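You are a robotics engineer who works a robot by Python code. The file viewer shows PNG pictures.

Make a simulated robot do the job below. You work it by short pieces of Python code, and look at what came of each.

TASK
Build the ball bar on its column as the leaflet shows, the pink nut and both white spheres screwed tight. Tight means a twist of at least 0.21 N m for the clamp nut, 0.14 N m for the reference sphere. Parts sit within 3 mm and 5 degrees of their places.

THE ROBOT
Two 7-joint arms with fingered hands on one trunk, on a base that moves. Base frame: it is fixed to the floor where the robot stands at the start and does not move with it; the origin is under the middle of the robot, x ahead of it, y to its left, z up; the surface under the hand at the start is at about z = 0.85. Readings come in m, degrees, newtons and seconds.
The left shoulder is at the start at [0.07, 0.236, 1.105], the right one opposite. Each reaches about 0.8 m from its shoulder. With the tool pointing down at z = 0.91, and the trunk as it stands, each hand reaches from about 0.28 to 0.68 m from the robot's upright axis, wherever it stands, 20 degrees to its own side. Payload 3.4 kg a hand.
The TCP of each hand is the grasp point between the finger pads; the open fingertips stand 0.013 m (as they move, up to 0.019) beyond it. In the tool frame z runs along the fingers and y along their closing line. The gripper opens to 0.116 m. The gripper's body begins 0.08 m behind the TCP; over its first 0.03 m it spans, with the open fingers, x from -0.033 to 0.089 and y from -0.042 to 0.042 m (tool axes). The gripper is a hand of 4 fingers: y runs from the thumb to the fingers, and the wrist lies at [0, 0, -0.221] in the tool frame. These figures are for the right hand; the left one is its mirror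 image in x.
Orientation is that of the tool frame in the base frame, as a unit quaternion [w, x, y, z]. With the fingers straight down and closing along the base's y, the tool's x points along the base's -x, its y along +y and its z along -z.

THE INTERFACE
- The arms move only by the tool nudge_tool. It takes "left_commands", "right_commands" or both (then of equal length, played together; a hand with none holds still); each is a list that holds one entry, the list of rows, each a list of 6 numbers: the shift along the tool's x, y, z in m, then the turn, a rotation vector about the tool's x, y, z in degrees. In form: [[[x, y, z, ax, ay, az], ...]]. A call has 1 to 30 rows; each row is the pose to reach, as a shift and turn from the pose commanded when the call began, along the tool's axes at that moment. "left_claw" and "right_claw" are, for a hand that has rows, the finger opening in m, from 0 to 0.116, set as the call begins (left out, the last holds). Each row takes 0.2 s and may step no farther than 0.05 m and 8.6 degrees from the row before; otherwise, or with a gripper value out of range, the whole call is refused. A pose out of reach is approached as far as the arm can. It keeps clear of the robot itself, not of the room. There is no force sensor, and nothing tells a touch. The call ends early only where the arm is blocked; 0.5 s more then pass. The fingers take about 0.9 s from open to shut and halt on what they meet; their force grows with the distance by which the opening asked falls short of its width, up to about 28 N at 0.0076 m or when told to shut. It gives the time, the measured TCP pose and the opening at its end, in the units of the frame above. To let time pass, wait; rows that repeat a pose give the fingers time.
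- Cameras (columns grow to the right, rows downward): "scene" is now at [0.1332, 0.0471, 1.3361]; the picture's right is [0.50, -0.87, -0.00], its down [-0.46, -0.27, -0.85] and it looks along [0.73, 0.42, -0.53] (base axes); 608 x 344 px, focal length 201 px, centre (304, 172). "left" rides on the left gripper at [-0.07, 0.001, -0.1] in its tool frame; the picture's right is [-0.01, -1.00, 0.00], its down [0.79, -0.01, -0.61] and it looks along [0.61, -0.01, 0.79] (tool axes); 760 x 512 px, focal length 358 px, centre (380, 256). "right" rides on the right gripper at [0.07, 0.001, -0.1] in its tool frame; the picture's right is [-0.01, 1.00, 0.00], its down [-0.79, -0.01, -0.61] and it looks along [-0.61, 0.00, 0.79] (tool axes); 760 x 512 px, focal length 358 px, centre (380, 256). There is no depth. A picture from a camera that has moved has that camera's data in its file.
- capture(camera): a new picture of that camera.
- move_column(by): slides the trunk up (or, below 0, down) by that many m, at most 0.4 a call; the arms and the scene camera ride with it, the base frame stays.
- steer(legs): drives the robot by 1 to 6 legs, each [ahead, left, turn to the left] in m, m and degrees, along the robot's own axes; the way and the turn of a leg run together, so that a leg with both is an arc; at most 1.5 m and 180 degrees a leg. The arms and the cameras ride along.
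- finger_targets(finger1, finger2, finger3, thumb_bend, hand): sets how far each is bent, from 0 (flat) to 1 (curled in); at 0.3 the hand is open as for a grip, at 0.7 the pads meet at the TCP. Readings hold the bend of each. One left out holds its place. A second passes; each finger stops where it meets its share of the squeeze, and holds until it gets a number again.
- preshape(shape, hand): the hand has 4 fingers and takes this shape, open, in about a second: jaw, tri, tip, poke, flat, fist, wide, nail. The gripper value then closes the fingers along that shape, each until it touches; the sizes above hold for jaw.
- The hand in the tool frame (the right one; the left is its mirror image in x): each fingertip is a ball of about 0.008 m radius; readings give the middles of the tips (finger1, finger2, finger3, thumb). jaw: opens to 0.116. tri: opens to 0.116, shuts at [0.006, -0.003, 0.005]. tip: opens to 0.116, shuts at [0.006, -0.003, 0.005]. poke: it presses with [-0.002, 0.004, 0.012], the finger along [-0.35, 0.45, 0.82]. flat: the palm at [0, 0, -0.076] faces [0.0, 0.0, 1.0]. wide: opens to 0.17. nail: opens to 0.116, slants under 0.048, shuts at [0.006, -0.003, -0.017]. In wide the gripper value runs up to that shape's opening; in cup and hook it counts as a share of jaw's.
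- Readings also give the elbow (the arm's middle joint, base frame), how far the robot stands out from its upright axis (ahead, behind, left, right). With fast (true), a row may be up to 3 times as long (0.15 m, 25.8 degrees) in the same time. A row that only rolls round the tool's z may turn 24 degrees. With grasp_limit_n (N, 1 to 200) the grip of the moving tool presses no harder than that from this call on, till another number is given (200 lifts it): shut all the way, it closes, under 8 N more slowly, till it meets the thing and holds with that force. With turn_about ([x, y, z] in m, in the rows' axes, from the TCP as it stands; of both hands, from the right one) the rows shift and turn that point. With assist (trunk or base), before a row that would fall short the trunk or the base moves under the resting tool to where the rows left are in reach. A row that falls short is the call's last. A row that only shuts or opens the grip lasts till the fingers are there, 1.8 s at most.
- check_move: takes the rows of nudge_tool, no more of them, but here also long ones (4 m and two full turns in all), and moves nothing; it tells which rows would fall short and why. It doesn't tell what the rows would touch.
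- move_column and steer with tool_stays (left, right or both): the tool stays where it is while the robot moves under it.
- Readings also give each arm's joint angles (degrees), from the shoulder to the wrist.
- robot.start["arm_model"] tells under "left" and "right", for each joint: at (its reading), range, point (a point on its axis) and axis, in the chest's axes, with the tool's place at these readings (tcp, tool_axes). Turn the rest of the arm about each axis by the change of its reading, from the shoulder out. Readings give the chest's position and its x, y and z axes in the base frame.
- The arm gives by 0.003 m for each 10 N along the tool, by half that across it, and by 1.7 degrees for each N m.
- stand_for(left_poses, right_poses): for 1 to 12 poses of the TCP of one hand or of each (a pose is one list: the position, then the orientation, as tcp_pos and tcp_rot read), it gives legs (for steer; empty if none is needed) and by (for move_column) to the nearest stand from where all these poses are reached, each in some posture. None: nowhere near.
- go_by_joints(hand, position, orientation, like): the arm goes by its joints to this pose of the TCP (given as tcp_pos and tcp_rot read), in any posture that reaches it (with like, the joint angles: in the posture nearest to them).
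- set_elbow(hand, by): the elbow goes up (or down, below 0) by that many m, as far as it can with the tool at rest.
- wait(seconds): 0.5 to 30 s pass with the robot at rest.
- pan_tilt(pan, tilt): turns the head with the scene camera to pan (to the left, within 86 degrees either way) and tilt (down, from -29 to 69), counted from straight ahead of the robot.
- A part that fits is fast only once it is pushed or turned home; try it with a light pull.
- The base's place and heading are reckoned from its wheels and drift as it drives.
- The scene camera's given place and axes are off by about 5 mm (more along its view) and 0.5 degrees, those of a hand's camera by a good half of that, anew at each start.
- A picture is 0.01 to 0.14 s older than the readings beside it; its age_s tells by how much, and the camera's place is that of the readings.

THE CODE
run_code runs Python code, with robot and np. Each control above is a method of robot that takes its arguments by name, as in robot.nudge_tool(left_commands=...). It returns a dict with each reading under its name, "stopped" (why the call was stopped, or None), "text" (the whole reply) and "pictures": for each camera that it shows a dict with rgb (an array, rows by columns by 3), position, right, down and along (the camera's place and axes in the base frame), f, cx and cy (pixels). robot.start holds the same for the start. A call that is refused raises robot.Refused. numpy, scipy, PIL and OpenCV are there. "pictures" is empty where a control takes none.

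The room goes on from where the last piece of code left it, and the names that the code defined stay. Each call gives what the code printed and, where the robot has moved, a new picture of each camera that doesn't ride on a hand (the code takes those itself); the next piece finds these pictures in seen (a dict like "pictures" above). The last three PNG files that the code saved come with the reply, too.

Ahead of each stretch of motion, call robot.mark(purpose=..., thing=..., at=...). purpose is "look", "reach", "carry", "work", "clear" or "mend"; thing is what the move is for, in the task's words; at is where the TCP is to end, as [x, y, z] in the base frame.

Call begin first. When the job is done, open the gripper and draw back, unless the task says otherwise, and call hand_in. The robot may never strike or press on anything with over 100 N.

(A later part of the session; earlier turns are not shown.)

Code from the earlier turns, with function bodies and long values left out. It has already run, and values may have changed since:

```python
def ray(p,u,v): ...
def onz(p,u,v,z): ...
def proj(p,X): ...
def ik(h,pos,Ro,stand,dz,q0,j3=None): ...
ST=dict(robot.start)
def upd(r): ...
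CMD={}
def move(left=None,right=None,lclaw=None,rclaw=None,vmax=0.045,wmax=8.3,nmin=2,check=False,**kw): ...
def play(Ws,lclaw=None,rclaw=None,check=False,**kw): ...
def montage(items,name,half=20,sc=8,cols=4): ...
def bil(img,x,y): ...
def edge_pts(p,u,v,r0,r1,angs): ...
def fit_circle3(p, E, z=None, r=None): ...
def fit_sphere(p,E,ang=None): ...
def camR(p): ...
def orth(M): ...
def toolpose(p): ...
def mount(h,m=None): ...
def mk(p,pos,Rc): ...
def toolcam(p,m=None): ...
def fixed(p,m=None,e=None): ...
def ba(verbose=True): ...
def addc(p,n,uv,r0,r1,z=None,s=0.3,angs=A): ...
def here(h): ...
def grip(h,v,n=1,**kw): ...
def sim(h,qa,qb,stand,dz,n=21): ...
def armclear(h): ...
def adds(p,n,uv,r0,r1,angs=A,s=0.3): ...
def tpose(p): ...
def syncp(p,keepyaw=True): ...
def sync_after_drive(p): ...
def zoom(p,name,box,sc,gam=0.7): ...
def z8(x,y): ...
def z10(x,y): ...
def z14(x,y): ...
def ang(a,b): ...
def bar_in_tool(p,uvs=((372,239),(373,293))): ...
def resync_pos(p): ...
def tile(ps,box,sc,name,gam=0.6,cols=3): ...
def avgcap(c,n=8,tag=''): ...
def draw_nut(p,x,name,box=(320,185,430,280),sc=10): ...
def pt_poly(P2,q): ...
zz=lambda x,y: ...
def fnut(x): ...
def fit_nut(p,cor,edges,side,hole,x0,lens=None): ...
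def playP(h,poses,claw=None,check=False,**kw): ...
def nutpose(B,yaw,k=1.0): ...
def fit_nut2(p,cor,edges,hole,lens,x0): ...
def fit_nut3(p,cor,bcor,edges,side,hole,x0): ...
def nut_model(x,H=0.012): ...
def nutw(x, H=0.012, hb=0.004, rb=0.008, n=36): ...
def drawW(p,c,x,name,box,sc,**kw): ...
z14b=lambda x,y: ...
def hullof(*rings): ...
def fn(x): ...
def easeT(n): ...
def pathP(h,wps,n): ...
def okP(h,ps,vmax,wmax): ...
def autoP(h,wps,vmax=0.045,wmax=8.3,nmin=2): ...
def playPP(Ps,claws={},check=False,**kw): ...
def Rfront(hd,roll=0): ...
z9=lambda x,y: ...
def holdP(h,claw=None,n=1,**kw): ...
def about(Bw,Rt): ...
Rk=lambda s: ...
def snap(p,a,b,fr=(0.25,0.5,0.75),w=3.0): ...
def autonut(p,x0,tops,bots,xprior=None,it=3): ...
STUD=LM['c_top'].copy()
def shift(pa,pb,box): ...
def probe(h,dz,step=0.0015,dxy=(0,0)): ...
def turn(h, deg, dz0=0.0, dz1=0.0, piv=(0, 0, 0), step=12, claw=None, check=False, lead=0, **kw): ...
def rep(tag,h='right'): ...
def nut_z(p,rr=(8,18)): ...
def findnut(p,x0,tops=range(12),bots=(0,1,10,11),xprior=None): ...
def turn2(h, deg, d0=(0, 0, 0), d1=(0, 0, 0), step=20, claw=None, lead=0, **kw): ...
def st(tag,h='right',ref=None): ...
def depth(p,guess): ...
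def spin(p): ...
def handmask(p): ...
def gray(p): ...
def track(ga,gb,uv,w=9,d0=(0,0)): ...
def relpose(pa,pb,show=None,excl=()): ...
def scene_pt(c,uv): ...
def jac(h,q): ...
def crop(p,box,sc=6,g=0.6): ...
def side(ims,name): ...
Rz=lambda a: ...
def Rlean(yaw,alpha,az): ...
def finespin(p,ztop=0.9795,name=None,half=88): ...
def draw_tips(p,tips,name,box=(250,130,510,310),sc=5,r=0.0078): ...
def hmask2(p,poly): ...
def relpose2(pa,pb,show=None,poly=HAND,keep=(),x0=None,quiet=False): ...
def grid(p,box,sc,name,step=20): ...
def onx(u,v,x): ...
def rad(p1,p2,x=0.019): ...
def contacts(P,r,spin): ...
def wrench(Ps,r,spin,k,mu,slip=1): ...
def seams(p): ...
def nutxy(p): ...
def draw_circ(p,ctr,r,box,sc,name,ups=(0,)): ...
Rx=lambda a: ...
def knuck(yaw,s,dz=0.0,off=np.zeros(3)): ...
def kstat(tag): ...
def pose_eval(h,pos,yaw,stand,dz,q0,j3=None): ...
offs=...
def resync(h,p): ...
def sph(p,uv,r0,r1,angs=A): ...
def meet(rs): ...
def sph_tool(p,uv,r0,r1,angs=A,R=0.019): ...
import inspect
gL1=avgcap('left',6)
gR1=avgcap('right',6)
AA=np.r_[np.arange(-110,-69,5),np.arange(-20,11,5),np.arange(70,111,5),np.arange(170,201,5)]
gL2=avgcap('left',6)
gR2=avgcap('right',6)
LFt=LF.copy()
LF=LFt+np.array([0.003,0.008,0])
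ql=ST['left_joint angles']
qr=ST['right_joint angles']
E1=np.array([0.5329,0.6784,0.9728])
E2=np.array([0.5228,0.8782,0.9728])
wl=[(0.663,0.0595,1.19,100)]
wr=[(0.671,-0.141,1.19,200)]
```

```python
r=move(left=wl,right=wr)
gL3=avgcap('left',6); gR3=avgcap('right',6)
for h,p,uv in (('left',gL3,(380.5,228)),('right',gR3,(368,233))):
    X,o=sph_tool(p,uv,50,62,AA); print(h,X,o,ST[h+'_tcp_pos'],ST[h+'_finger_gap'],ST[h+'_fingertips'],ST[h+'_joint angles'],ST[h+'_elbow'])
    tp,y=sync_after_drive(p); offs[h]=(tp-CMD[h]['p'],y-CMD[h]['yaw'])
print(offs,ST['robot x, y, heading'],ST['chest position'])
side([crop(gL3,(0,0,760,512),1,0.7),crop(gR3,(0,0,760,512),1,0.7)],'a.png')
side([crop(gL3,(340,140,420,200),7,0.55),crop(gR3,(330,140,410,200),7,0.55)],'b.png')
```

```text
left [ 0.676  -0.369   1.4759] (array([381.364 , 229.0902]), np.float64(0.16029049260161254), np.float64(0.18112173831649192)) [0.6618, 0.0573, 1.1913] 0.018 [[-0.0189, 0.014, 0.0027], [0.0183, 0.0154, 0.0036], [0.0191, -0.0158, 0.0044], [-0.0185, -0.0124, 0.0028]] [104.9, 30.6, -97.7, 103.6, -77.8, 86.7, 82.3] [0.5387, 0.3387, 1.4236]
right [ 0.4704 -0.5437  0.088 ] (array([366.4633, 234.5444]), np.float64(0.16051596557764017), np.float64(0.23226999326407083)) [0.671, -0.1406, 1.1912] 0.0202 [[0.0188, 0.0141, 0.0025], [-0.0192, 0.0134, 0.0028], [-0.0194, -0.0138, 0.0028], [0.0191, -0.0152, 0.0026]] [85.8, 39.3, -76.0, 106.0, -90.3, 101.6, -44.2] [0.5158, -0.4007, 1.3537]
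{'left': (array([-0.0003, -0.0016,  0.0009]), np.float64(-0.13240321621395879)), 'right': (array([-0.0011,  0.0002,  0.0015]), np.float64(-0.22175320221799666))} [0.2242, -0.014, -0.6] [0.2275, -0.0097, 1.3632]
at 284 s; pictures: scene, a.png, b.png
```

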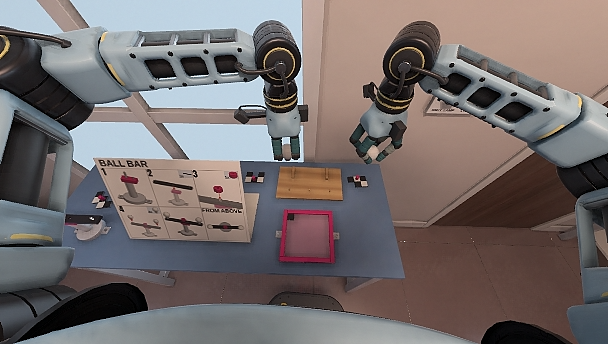

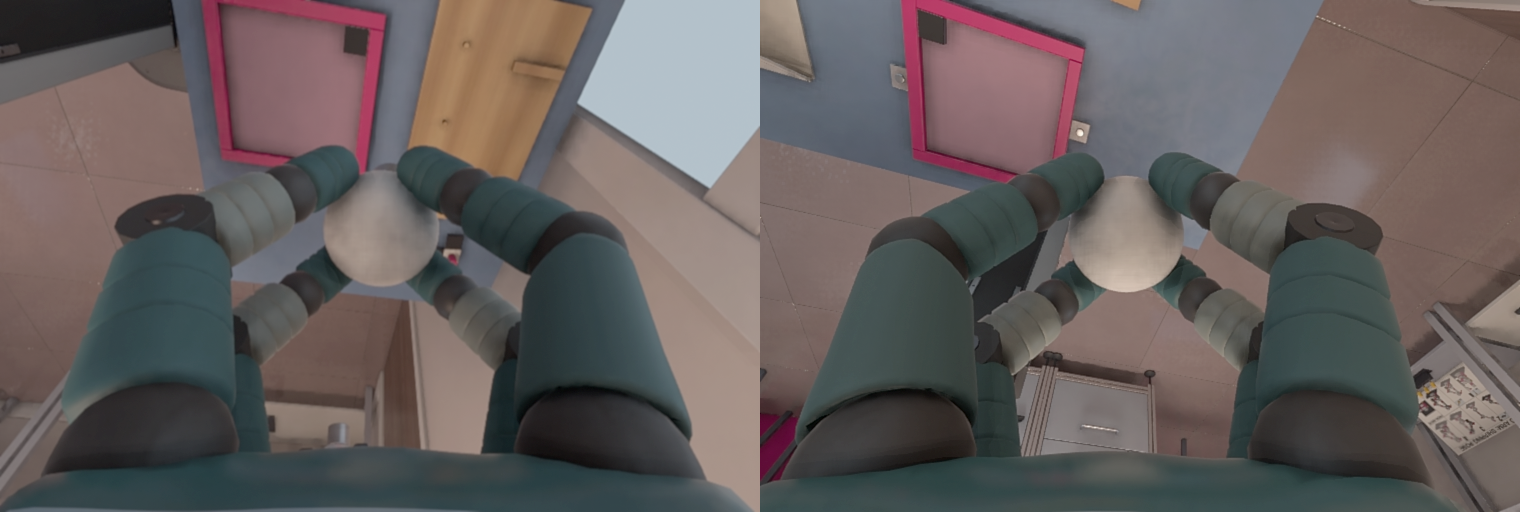

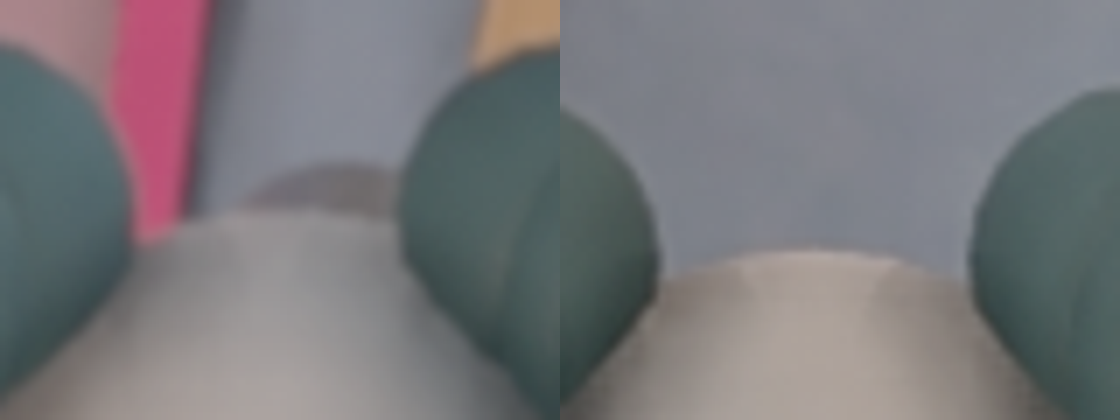

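```python
gL4=avgcap('left',8); gR4=avgcap('right',8); print(robot.capture(camera='left')['clock'])
def sphfix(p,uv):
    t=toolcam(p); E=edge_pts(p,*uv,52,62,AA); o=fit_sphere(t,E); d=ray(t,*o[0]); s=-t['position'][0]/d[0]; X=t['position']+s*d
    return np.round(o[0],2),round(o[1],4),np.round(X*1000,2)
for nm,ps_,uv in (('L',(gL1,gL2,gL3,gL4),(380.5,228)),('R',(gR1,gR2,gR3,gR4),(368,233))):
    for p in ps_: print(nm,sphfix(p,uv))
side([crop(p,(290,140,450,320),3,0.6) for p in (gR1,gR2,gR3,gR4)],'a.png')
side([crop(p,(300,135,460,315),3,0.6) for p in (gL1,gL2,gL3,gL4)],'b.png')
```

```text
Traceback (most recent call last):
  File "code160", line 2, in <module>
    gL4=avgcap('left',8); gR4=avgcap('right',8); print(robot.capture(camera='left')['clock'])
                                                       ~~~~~~~~~~~~~~~~~~~~~~~~~~~~^^^^^^^^^
KeyError: 'clock'
at 284 s; pictures: none, as the robot has not moved
```

```python
def sphfix(p,uv):
    t=toolcam(p); E=edge_pts(p,*uv,52,62,AA); o=fit_sphere(t,E); d=ray(t,*o[0]); s=-t['position'][0]/d[0]; X=t['position']+s*d
    return np.round(o[0],2),round(o[1],4),np.round(X*1000,2)
for nm,ps_,uv in (('L',(gL1,gL2,gL3,gL4),(380.5,228)),('R',(gR1,gR2,gR3,gR4),(368,233))):
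    for p in ps_: print(nm,sphfix(p,uv))
side([crop(p,(290,140,450,320),3,0.6) for p in (gR1,gR2,gR3,gR4)],'a.png')
side([crop(p,(300,135,460,315),3,0.6) for p in (gL1,gL2,gL3,gL4)],'b.png')
```

```text
L (array([379.23, 227.07]), np.float64(0.1598), array([0.  , 0.35, 1.64]))
L (array([381.13, 228.86]), np.float64(0.1597), array([ 0.  , -0.28,  0.59]))
L (array([381.36, 229.09]), np.float64(0.1603), array([ 0.  , -0.36,  0.46]))
L (array([381.34, 229.09]), np.float64(0.1602), array([ 0.  , -0.36,  0.46]))
R (array([369.04, 232.22]), np.float64(0.1582), array([0.  , 0.25, 2.19]))
R (array([367.33, 233.5 ]), np.float64(0.1588), array([ 0.  , -0.31,  1.42]))
R (array([366.46, 234.54]), np.float64(0.1605), array([ 0.  , -0.58,  0.79]))
R (array([366.48, 234.54]), np.float64(0.1606), array([ 0.  , -0.57,  0.8 ]))
at 284 s; pictures: a.png, b.png
```

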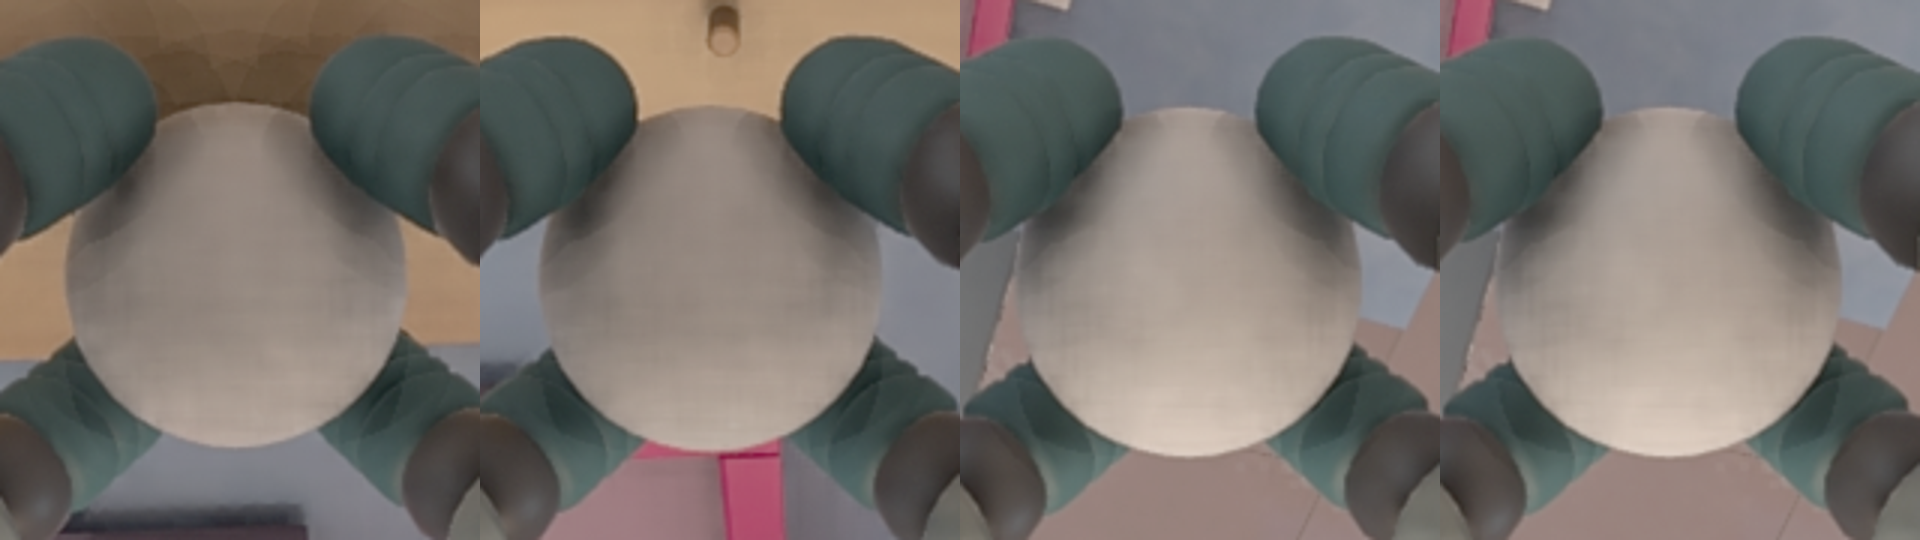

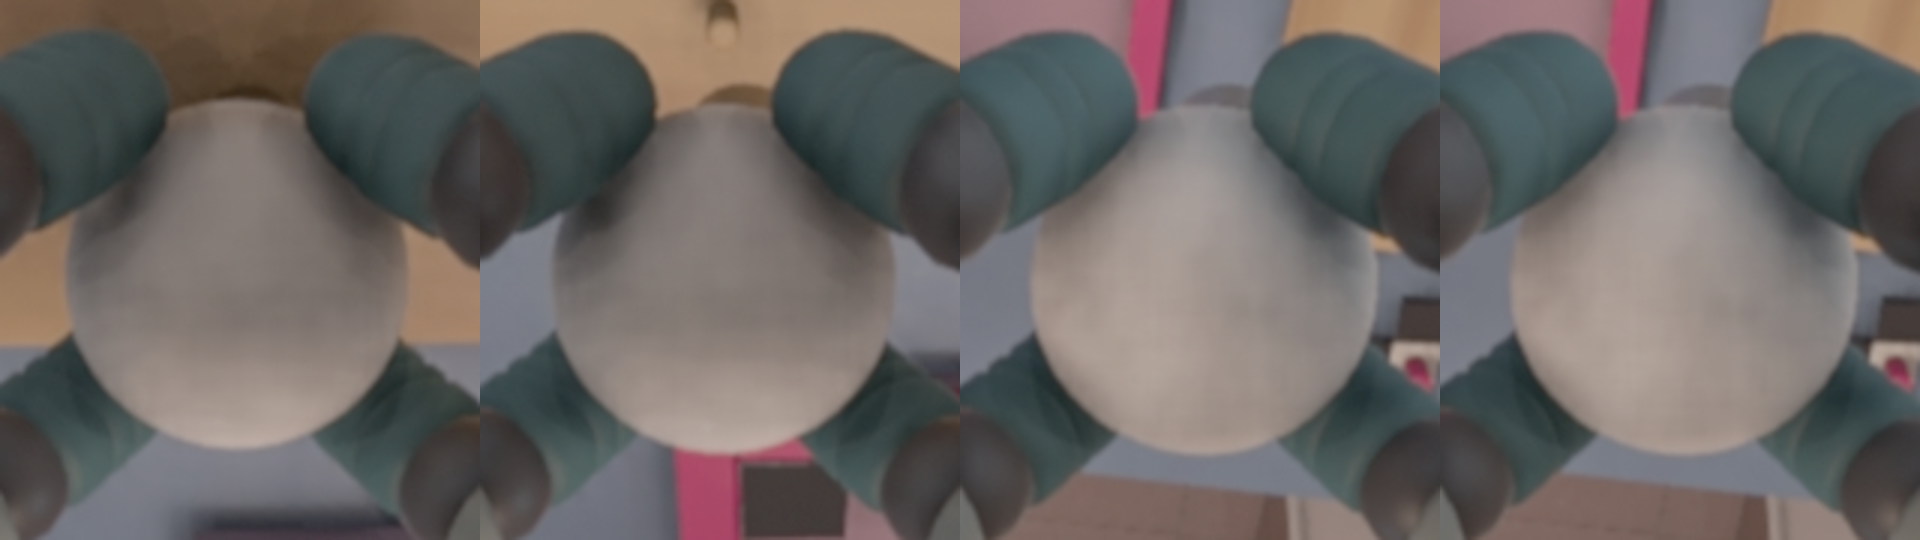

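```python
r=upd(robot.steer(legs=[[-0.1475,0.8125,0]]))
print(ST['robot x, y, heading'],ST['clock'])
gL5=avgcap('left',8); gR5=avgcap('right',8); gS5=avgcap('scene',8)
resync('left',gL5); resync('right',gR5); print(here('left'),here('right'))
print(sphfix(gL5,(380.5,228)),sphfix(gR5,(368,233)))
side([crop(gL5,(0,0,760,512),1,0.7),crop(gR5,(0,0,760,512),1,0.7)],'a.png')
crop(gS5,(180,80,440,300),5,0.8).save('b.png')
```

```text
[0.0753, 0.8055, -0.5] 290.0
[  0.517    0.8767   1.1904 100.0145] [  0.5262   0.6764   1.1915 200.1161]
(array([381.45, 229.17]), np.float64(0.16), array([ 0.  , -0.39,  0.41])) (array([366.19, 234.76]), np.float64(0.1605), array([ 0.  , -0.67,  0.66]))
at 290 s; pictures: scene, a.png, b.png
```

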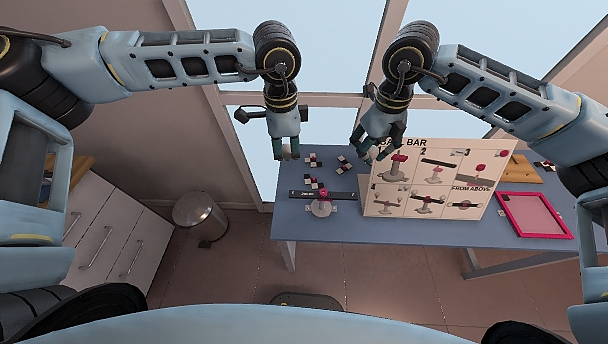

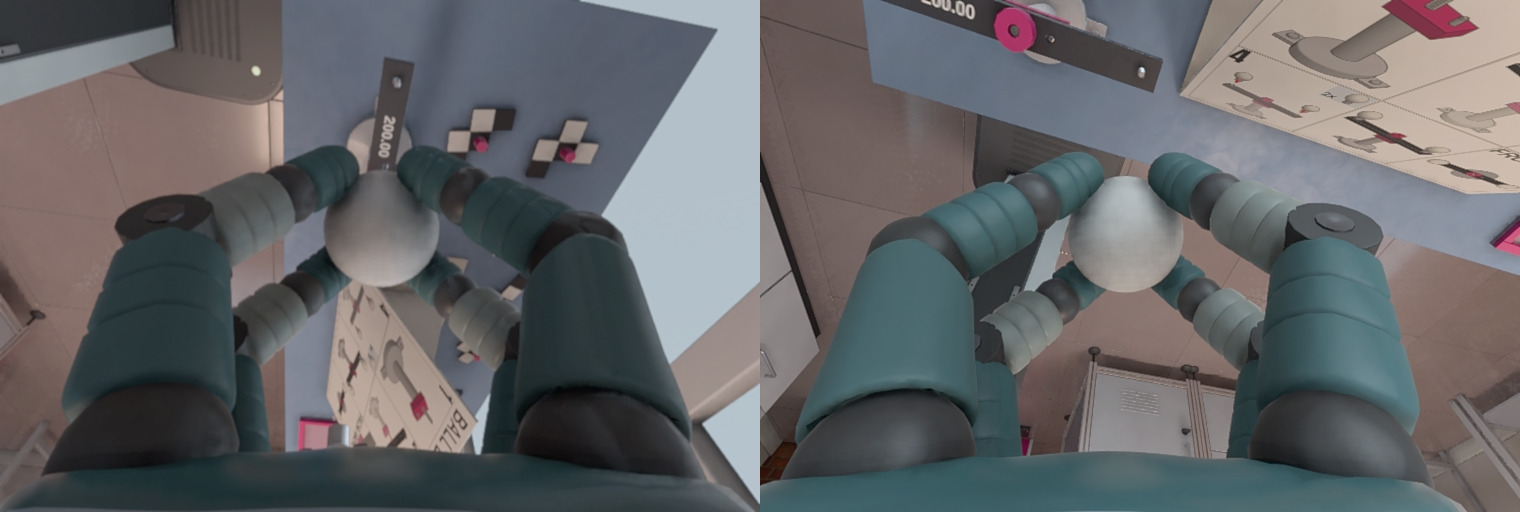

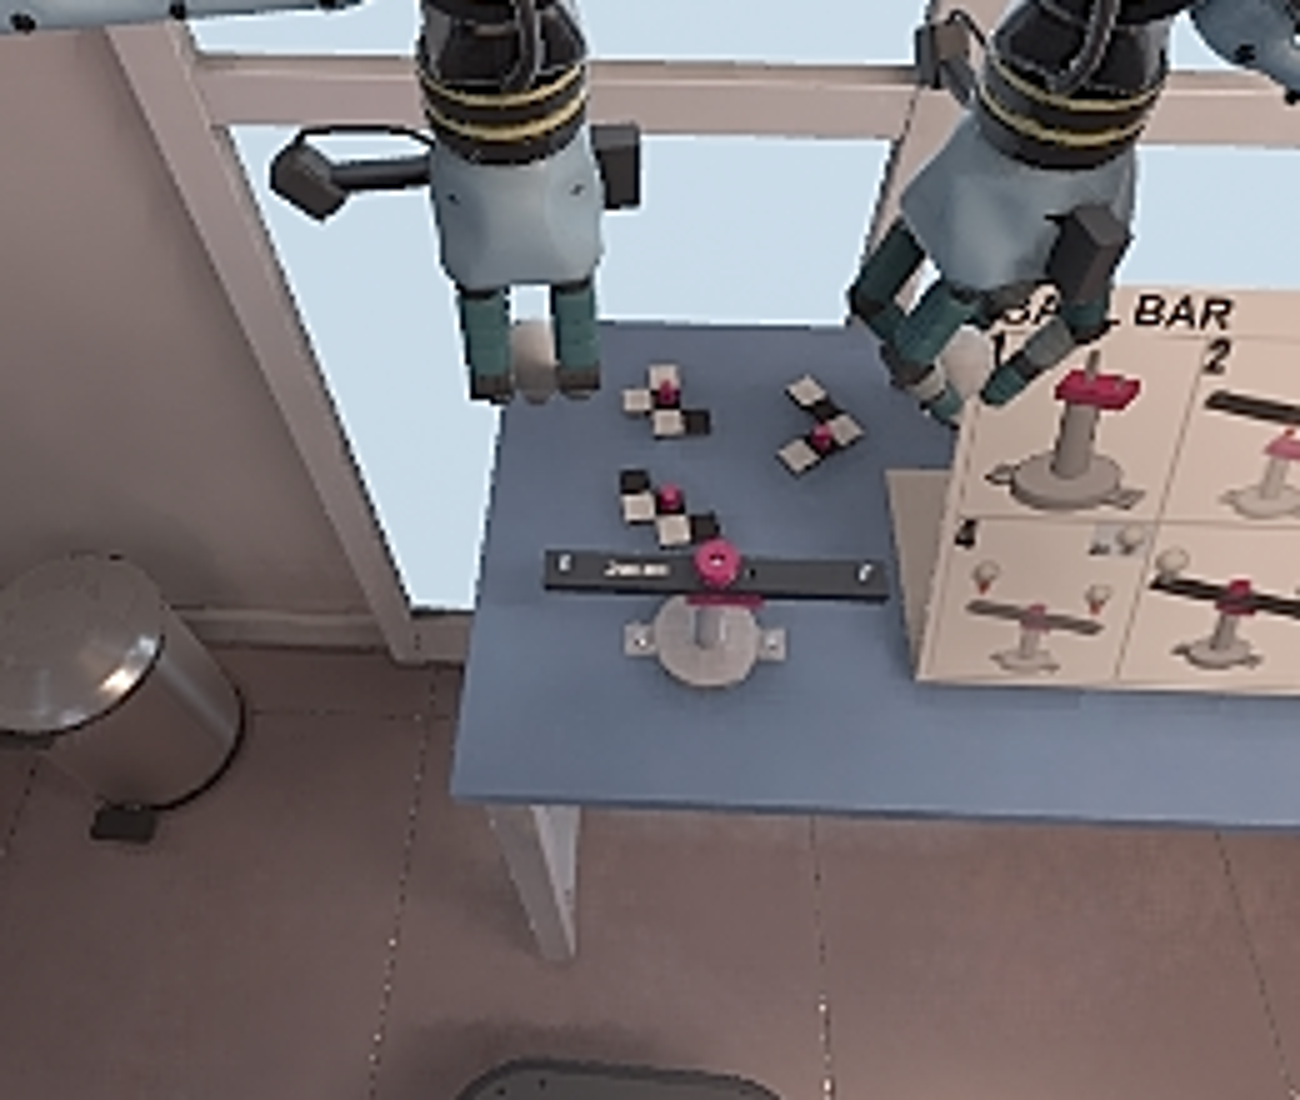

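```python
cl=fixed(gL5); cr=fixed(gR5)
print(proj(cl,E2),proj(cr,E1),proj(cr,STUD))
grid(gL5,(365,45,435,115),12,'a.png',10); grid(gR5,(350,40,440,110),12,'b.png',10)
grid(gR5,(220,0,300,60),12,'c.png',10)
```

```text
[390.776  75.951] [374.7569  75.5405] [247.3284  34.9375]
at 290 s; pictures: a.png, b.png, c.png
```

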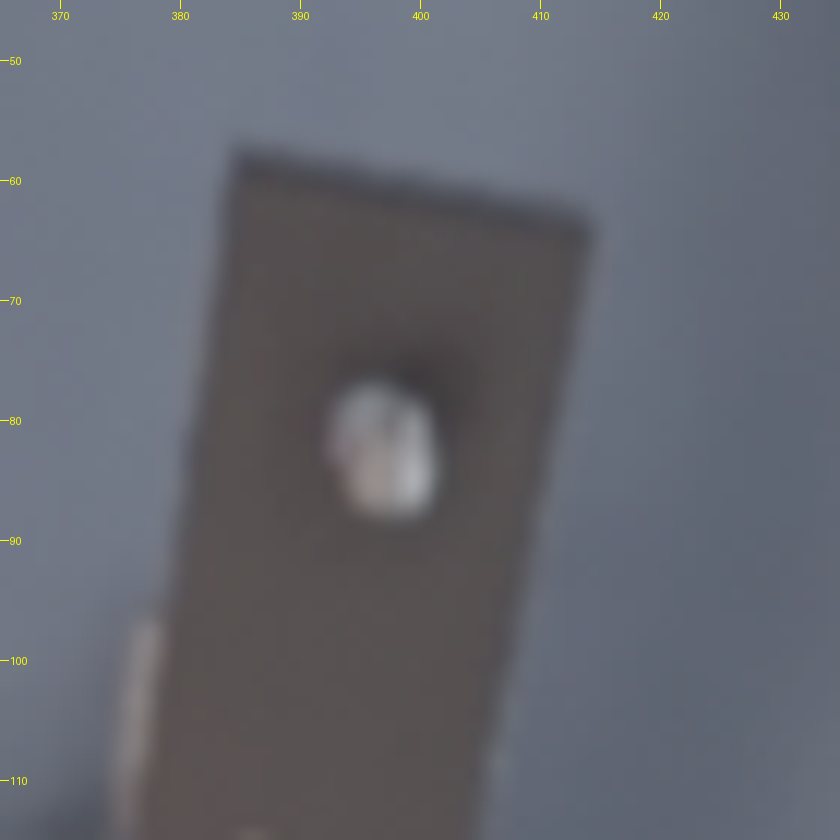

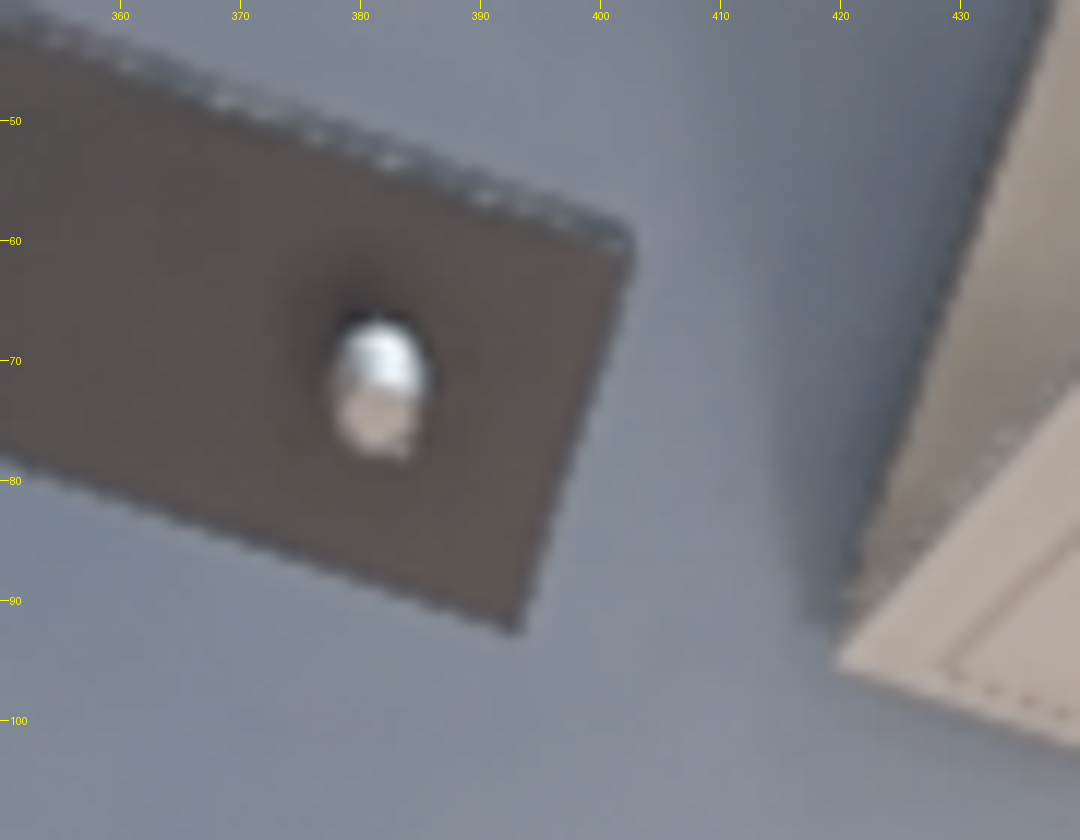

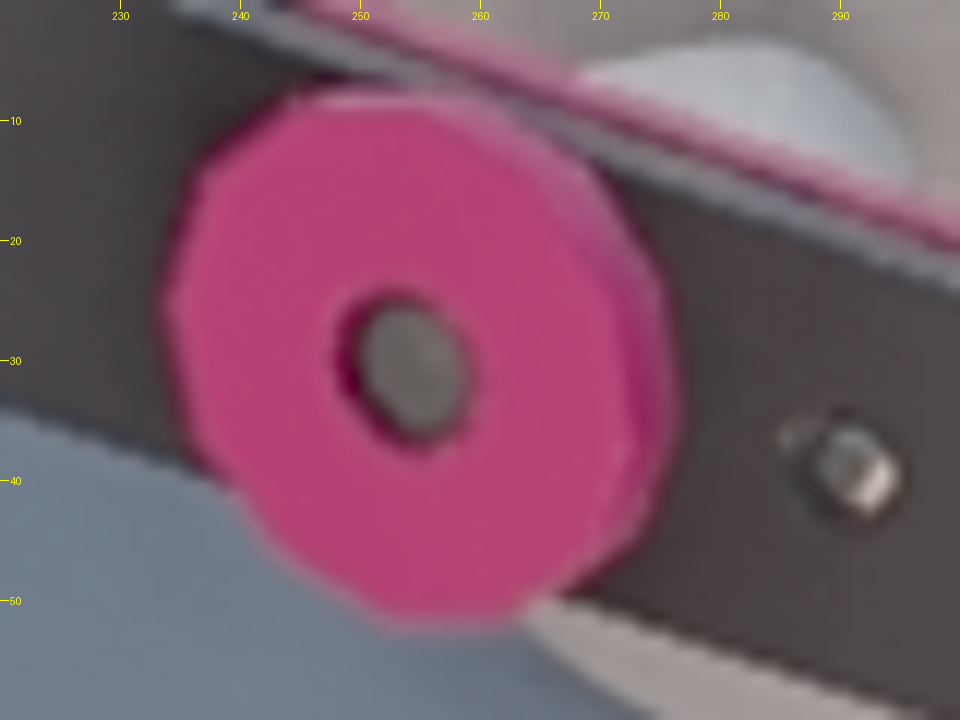

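```python
o=0.5
e2=onz(cl,396.7-o,84.5-o,0.9728); e1=onz(cr,381.0-o,74.7-o,0.9728); sm=onz(cr,254.4-o,30.8-o,0.9766)
print(e1,e1-E1,e2,e2-E2,sm,sm-STUD,np.linalg.norm(e1-e2))
print('leaf corner',onz(cr,419.5-o,95-o,0.855))
print('bar corners R',onz(cr,402.7-o,61.7-o,0.962),onz(cr,393.3-o,93-o,0.962))
print('bar corners L',onz(cl,384.2-o,59.8-o,0.962),onz(cl,414.5-o,65.6-o,0.962))
grid(gR5,(400,0,500,110),8,'a.png',10); grid(gL5,(330,270,490,460),5,'b.png',10); grid(gS5,(355,130,400,225),10,'c.png',10)
```

```text
[0.5354 0.6743 0.9728] [ 0.0025 -0.0041  0.    ] [0.5284 0.8732 0.9728] [ 0.0056 -0.005   0.    ] [0.5326 0.7737 0.9766] [ 0.0046 -0.0043  0.    ] 0.1989700483273577
leaf corner [0.5104 0.618  0.855 ]
bar corners R [0.5486 0.6601 0.962 ] [0.5236 0.6589 0.962 ]
bar corners L [0.5152 0.8871 0.962 ] [0.5404 0.8876 0.962 ]
at 290 s; pictures: a.png, b.png, c.png
```

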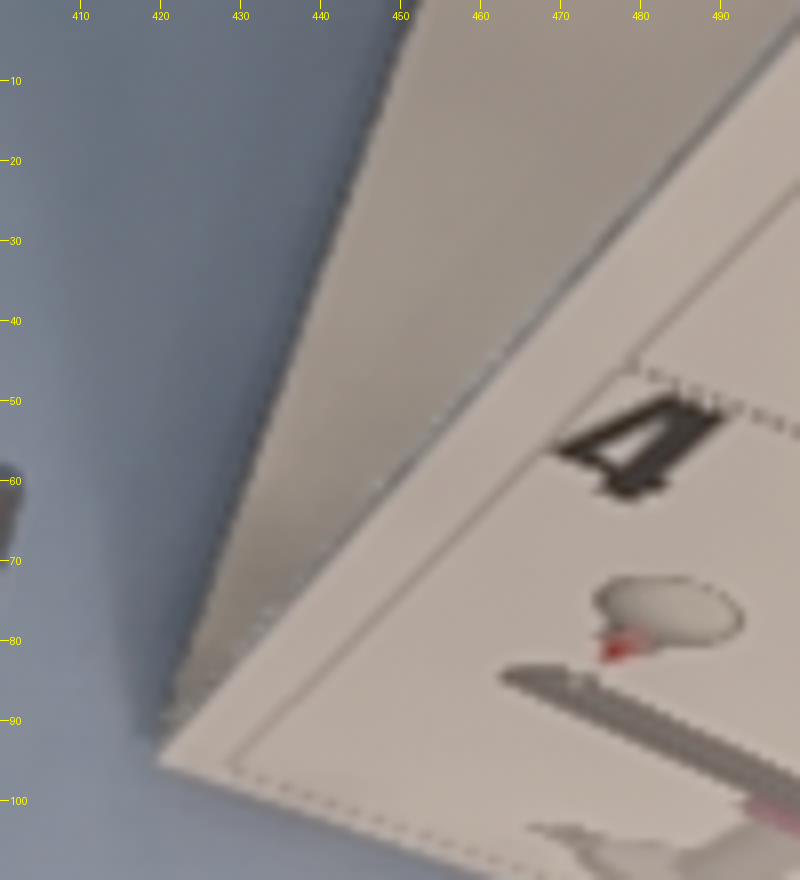

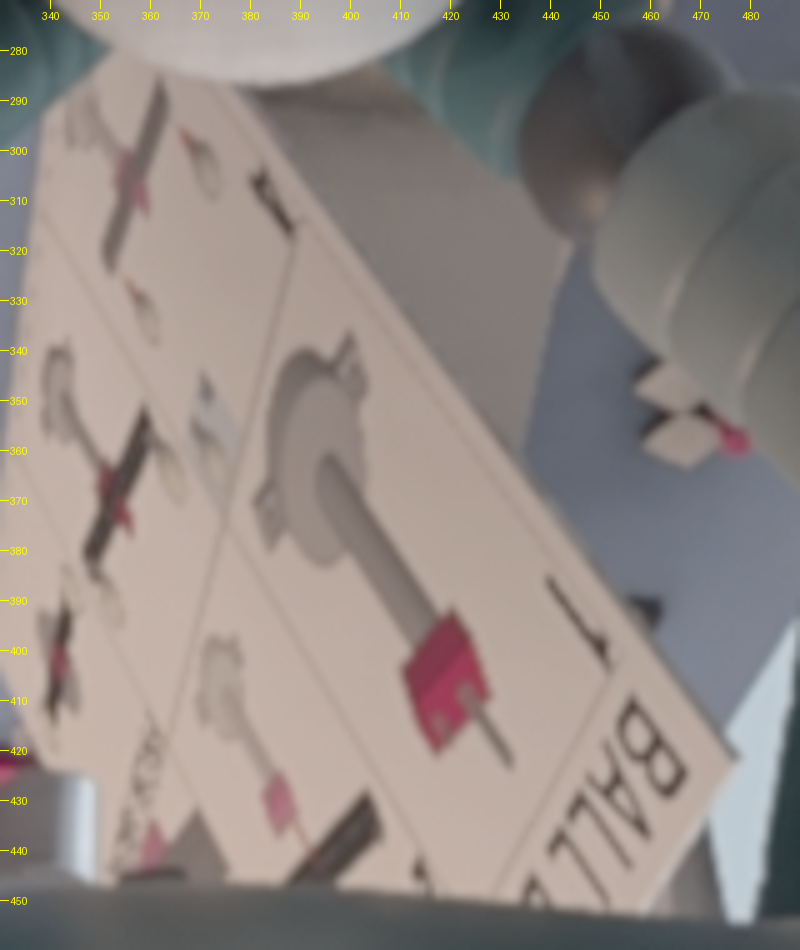

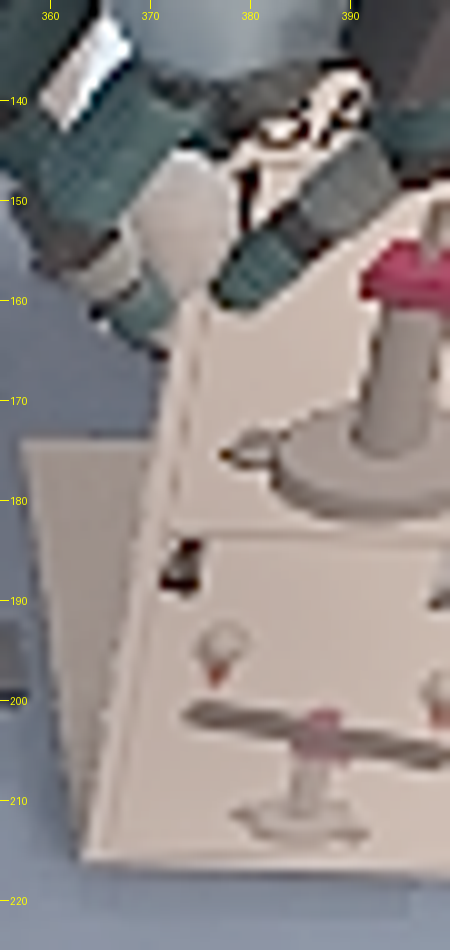

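```python
e2=onz(cl,396.7,84.5,0.9728); e1=onz(cr,381.0,74.7,0.9728); sm=onz(cr,254.4,30.8,0.9766); print(e1,e2,sm)
n1=np.cross(ray(cr,419.5,95),ray(cr,500,2.5)); n2=np.cross(ray(cl,379.5,289),ray(cl,478,421.5))
dl=np.cross(n1,n2); dl/=np.linalg.norm(dl); dl*=np.sign(dl[2])
P0=np.linalg.solve(np.array([n1,n2,[0,0,1]]),[n1@cr['position'],n2@cl['position'],0.855]); print(P0,dl,P0+dl*(1.113-0.855)/dl[2])
d=ray(cl,478,421.5); top=meet([(cl['position'],d),(P0,dl)]); print('top',top)
t=toolcam(gL5)
def onx(t,u,v,x): d=ray(t,u,v); return t['position']+d*(x-t['position'][0])/d[0]
for uv in ((115,230),(165,215),(105,265),(64,400),(42,480),(130,480),(265,200),(215,205),(290,185),(625,250),(690,420),(565,240)): print(uv,np.round(onx(t,*uv,-0.019)*1000),np.round(onx(t,*uv,-0.031)*1000))
Aa=np.radians(np.arange(0,360,2))
for (rr,zz) in ((0.045,0.0),(0.06,0.025),(0.075,0.04),(0.08,0.05),(0.08,0.07),(0.092,0.085),(0.092,0.10),(0.092,0.115)):
    P=np.c_[e1[0]+rr*np.cos(Aa),e1[1]+rr*np.sin(Aa),np.full(len(Aa),0.997+zz)]
    s=np.clip((P-P0)@dl,0,(top-P0)@dl); D=np.linalg.norm(P-P0-s[:,None]*dl,axis=1); print(rr,zz,'min dist %.3f at az %d'%(D.min(),np.degrees(Aa[D.argmin()])))
```

```text
[0.5352 0.6738 0.9728] [0.5289 0.8729 0.9728] [0.5324 0.7733 0.9766]
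[0.5111 0.6169 0.855 ] [0.5008 0.0199 0.8653] [0.6604 0.6229 1.113 ]
top [0.6611 0.6229 1.1142]
(115, 230) [-19.  60. -31.] [-31.  45. -48.]
(165, 215) [-19.  52. -24.] [-31.  39. -43.]
(105, 265) [-19.  55. -43.] [-31.  41. -57.]
(64, 400) [-19.  43. -72.] [-31.  32. -78.]
(42, 480) [-19.  38. -81.] [-31.  29. -86.]
(130, 480) [-19.  28. -81.] [-31.  21. -86.]
(265, 200) [-19.  30. -16.] [-31.  22. -37.]
(215, 205) [-19.  42. -19.] [-31.  31. -39.]
(290, 185) [-19.  26.  -7.] [-31.  19. -30.]
(625, 250) [-19. -54. -34.] [-31. -40. -51.]
(690, 420) [-19. -42. -73.] [-31. -31. -79.]
(565, 240) [-19. -42. -31.] [-31. -31. -48.]
0.045 0.0 min dist 0.032 at az 314
0.06 0.025 min dist 0.027 at az 322
0.075 0.04 min dist 0.020 at az 326
0.08 0.05 min dist 0.020 at az 328
0.08 0.07 min dist 0.028 at az 330
0.092 0.085 min dist 0.024 at az 332
0.092 0.1 min dist 0.031 at az 334
0.092 0.115 min dist 0.038 at az 336
at 290 s; pictures: none, as the robot has not moved
```

```python
robot.mark(purpose='carry',thing='white sphere to the right end stud',at=[float(e1[0]),float(e1[1]),1.028])
r=move(left=[(e2[0]+0.0003,e2[1]+0.0016,1.064,165)],right=[(e1[0]+0.001,e1[1],1.0265,200)],vmax=0.03)
hL1=avgcap('left',8); hR1=avgcap('right',8)
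for h,p in (('left',hL1),('right',hR1)): print(h,tpose(p)[0],CMD[h]['p'],ST[h+'_joint angles'],ST[h+'_fingertips'])
print(sphfix(hL1,(380.5,228)),sphfix(hR1,(368,233)))
side([crop(hL1,(0,0,760,512),1,0.7),crop(hR1,(0,0,760,512),1,0.7)],'a.png')
grid(hL1,(630,190,760,340),7,'b.png',10); grid(hR1,(320,100,420,200),9,'c.png',10)
```

```text
left [0.5285 0.8738 1.065 ] [0.5292 0.8745 1.064 ] [93.9, 27.0, -107.7, 99.1, -89.2, 73.5, 146.7] [[-0.0189, 0.014, 0.0027], [0.0183, 0.0154, 0.0036], [0.0191, -0.0158, 0.0044], [-0.0185, -0.0124, 0.0028]]
right [0.5345 0.6726 1.0261] [0.5362 0.6738 1.0265] [70.7, 38.2, -86.6, 99.9, -106.8, 84.4, -48.3] [[0.0188, 0.0141, 0.0025], [-0.0192, 0.0134, 0.0028], [-0.0191, -0.0133, 0.0022], [0.0184, -0.0134, 0.0029]]
(array([379.8 , 228.89]), np.float64(0.1596), array([0.  , 0.15, 0.56])) (array([366.78, 235.85]), np.float64(0.1617), array([ 0.  , -0.45,  0.01]))
at 293 s; pictures: scene, a.png, b.png, c.png
```

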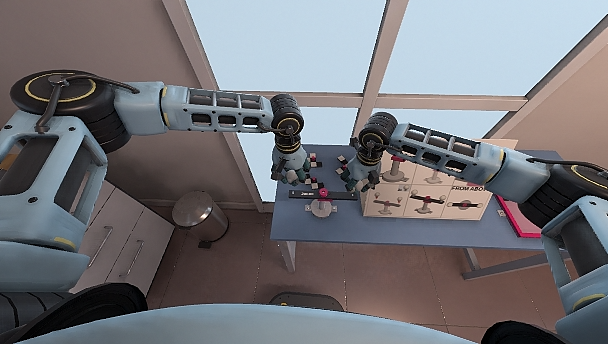

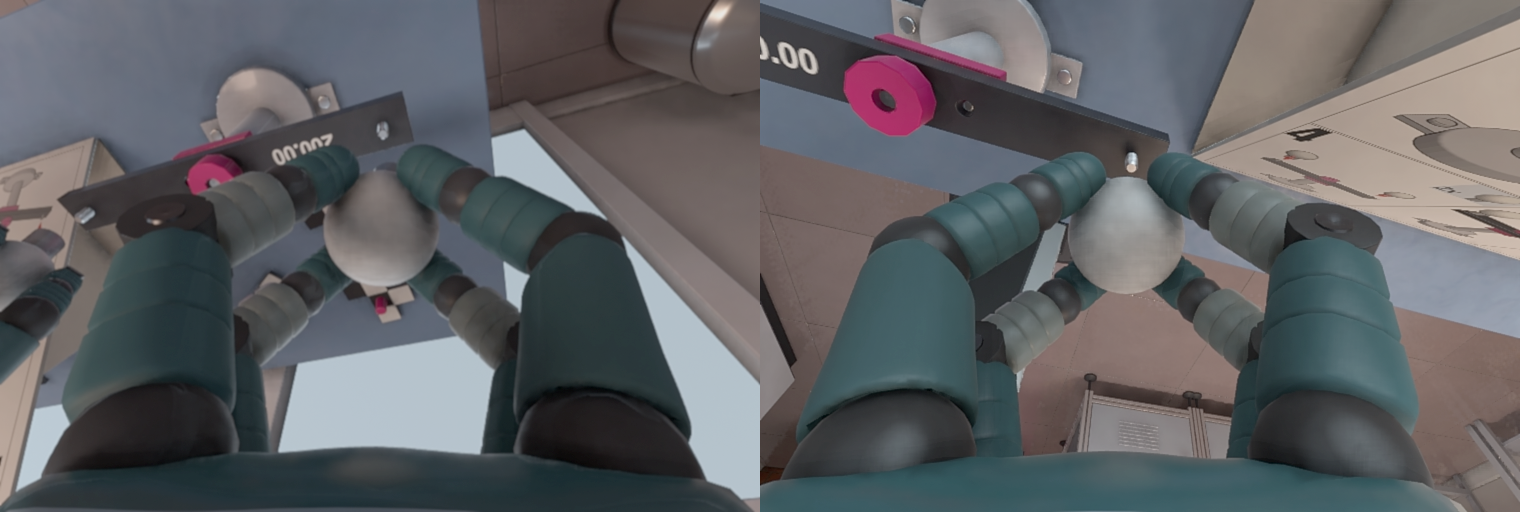

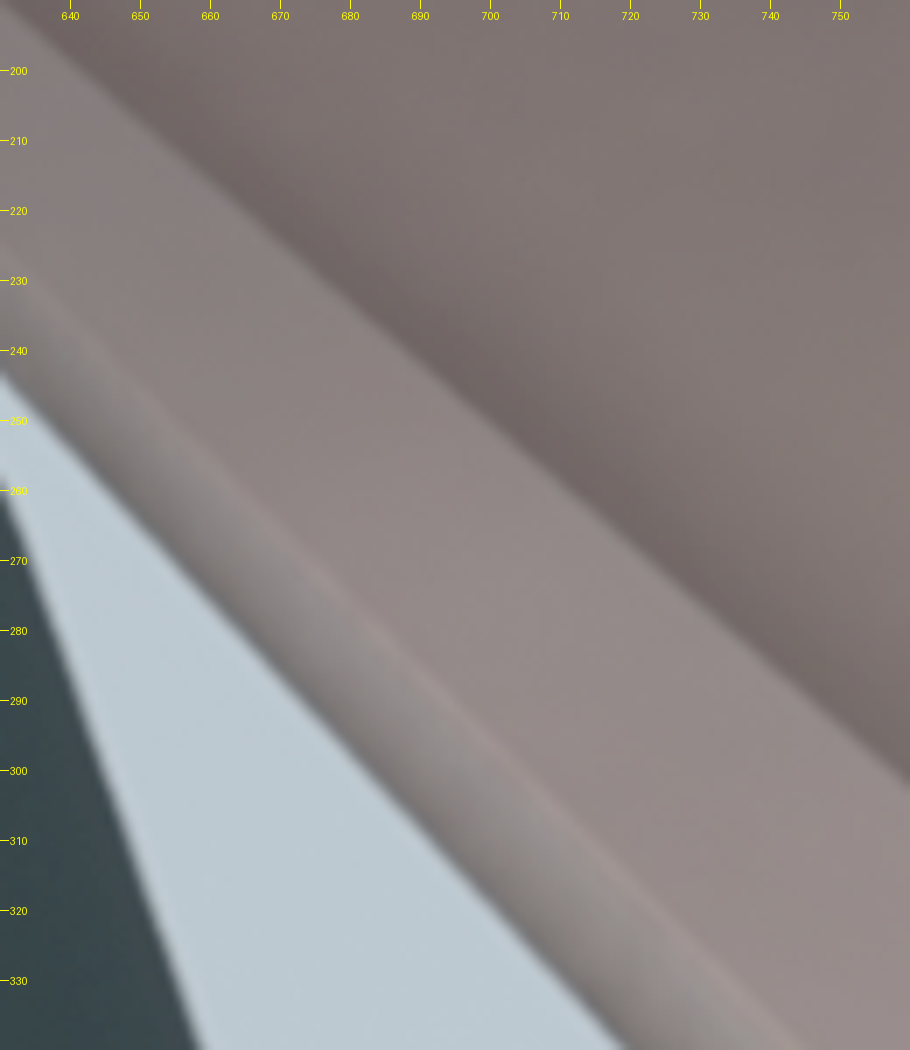

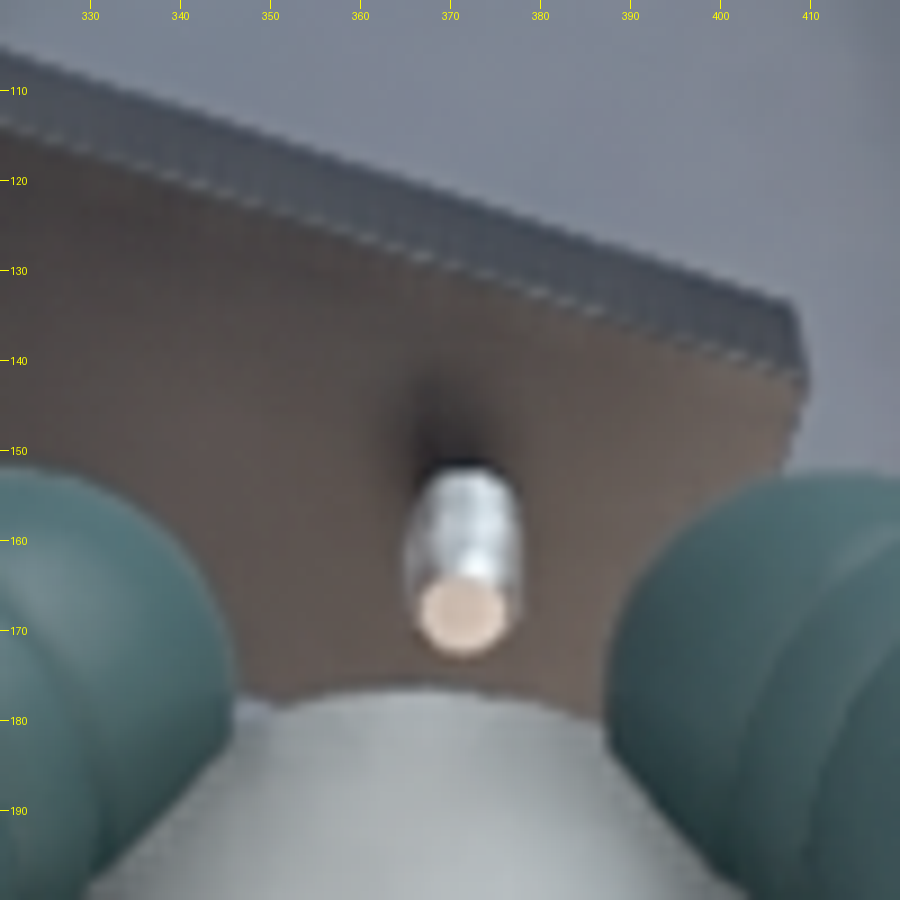

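```python
hL1=avgcap('left',24)
grid(hL1,(0,185,115,325),8,'b.png',10)
cl=fixed(hL1); cr=fixed(hR1)
tp,Rt=tpose(hR1); C=tp+Rt@np.array([0,-0.00045,0.0])
print(C,proj(cl,C),proj(cl,C-[0,0,0.031]),proj(cl,e1))
```

```text
[0.5343 0.673  1.0261] [  4.6685 273.7763] [ 49.4677 238.8818] [ 77.8319 219.2799]
at 293 s; pictures: b.png
```

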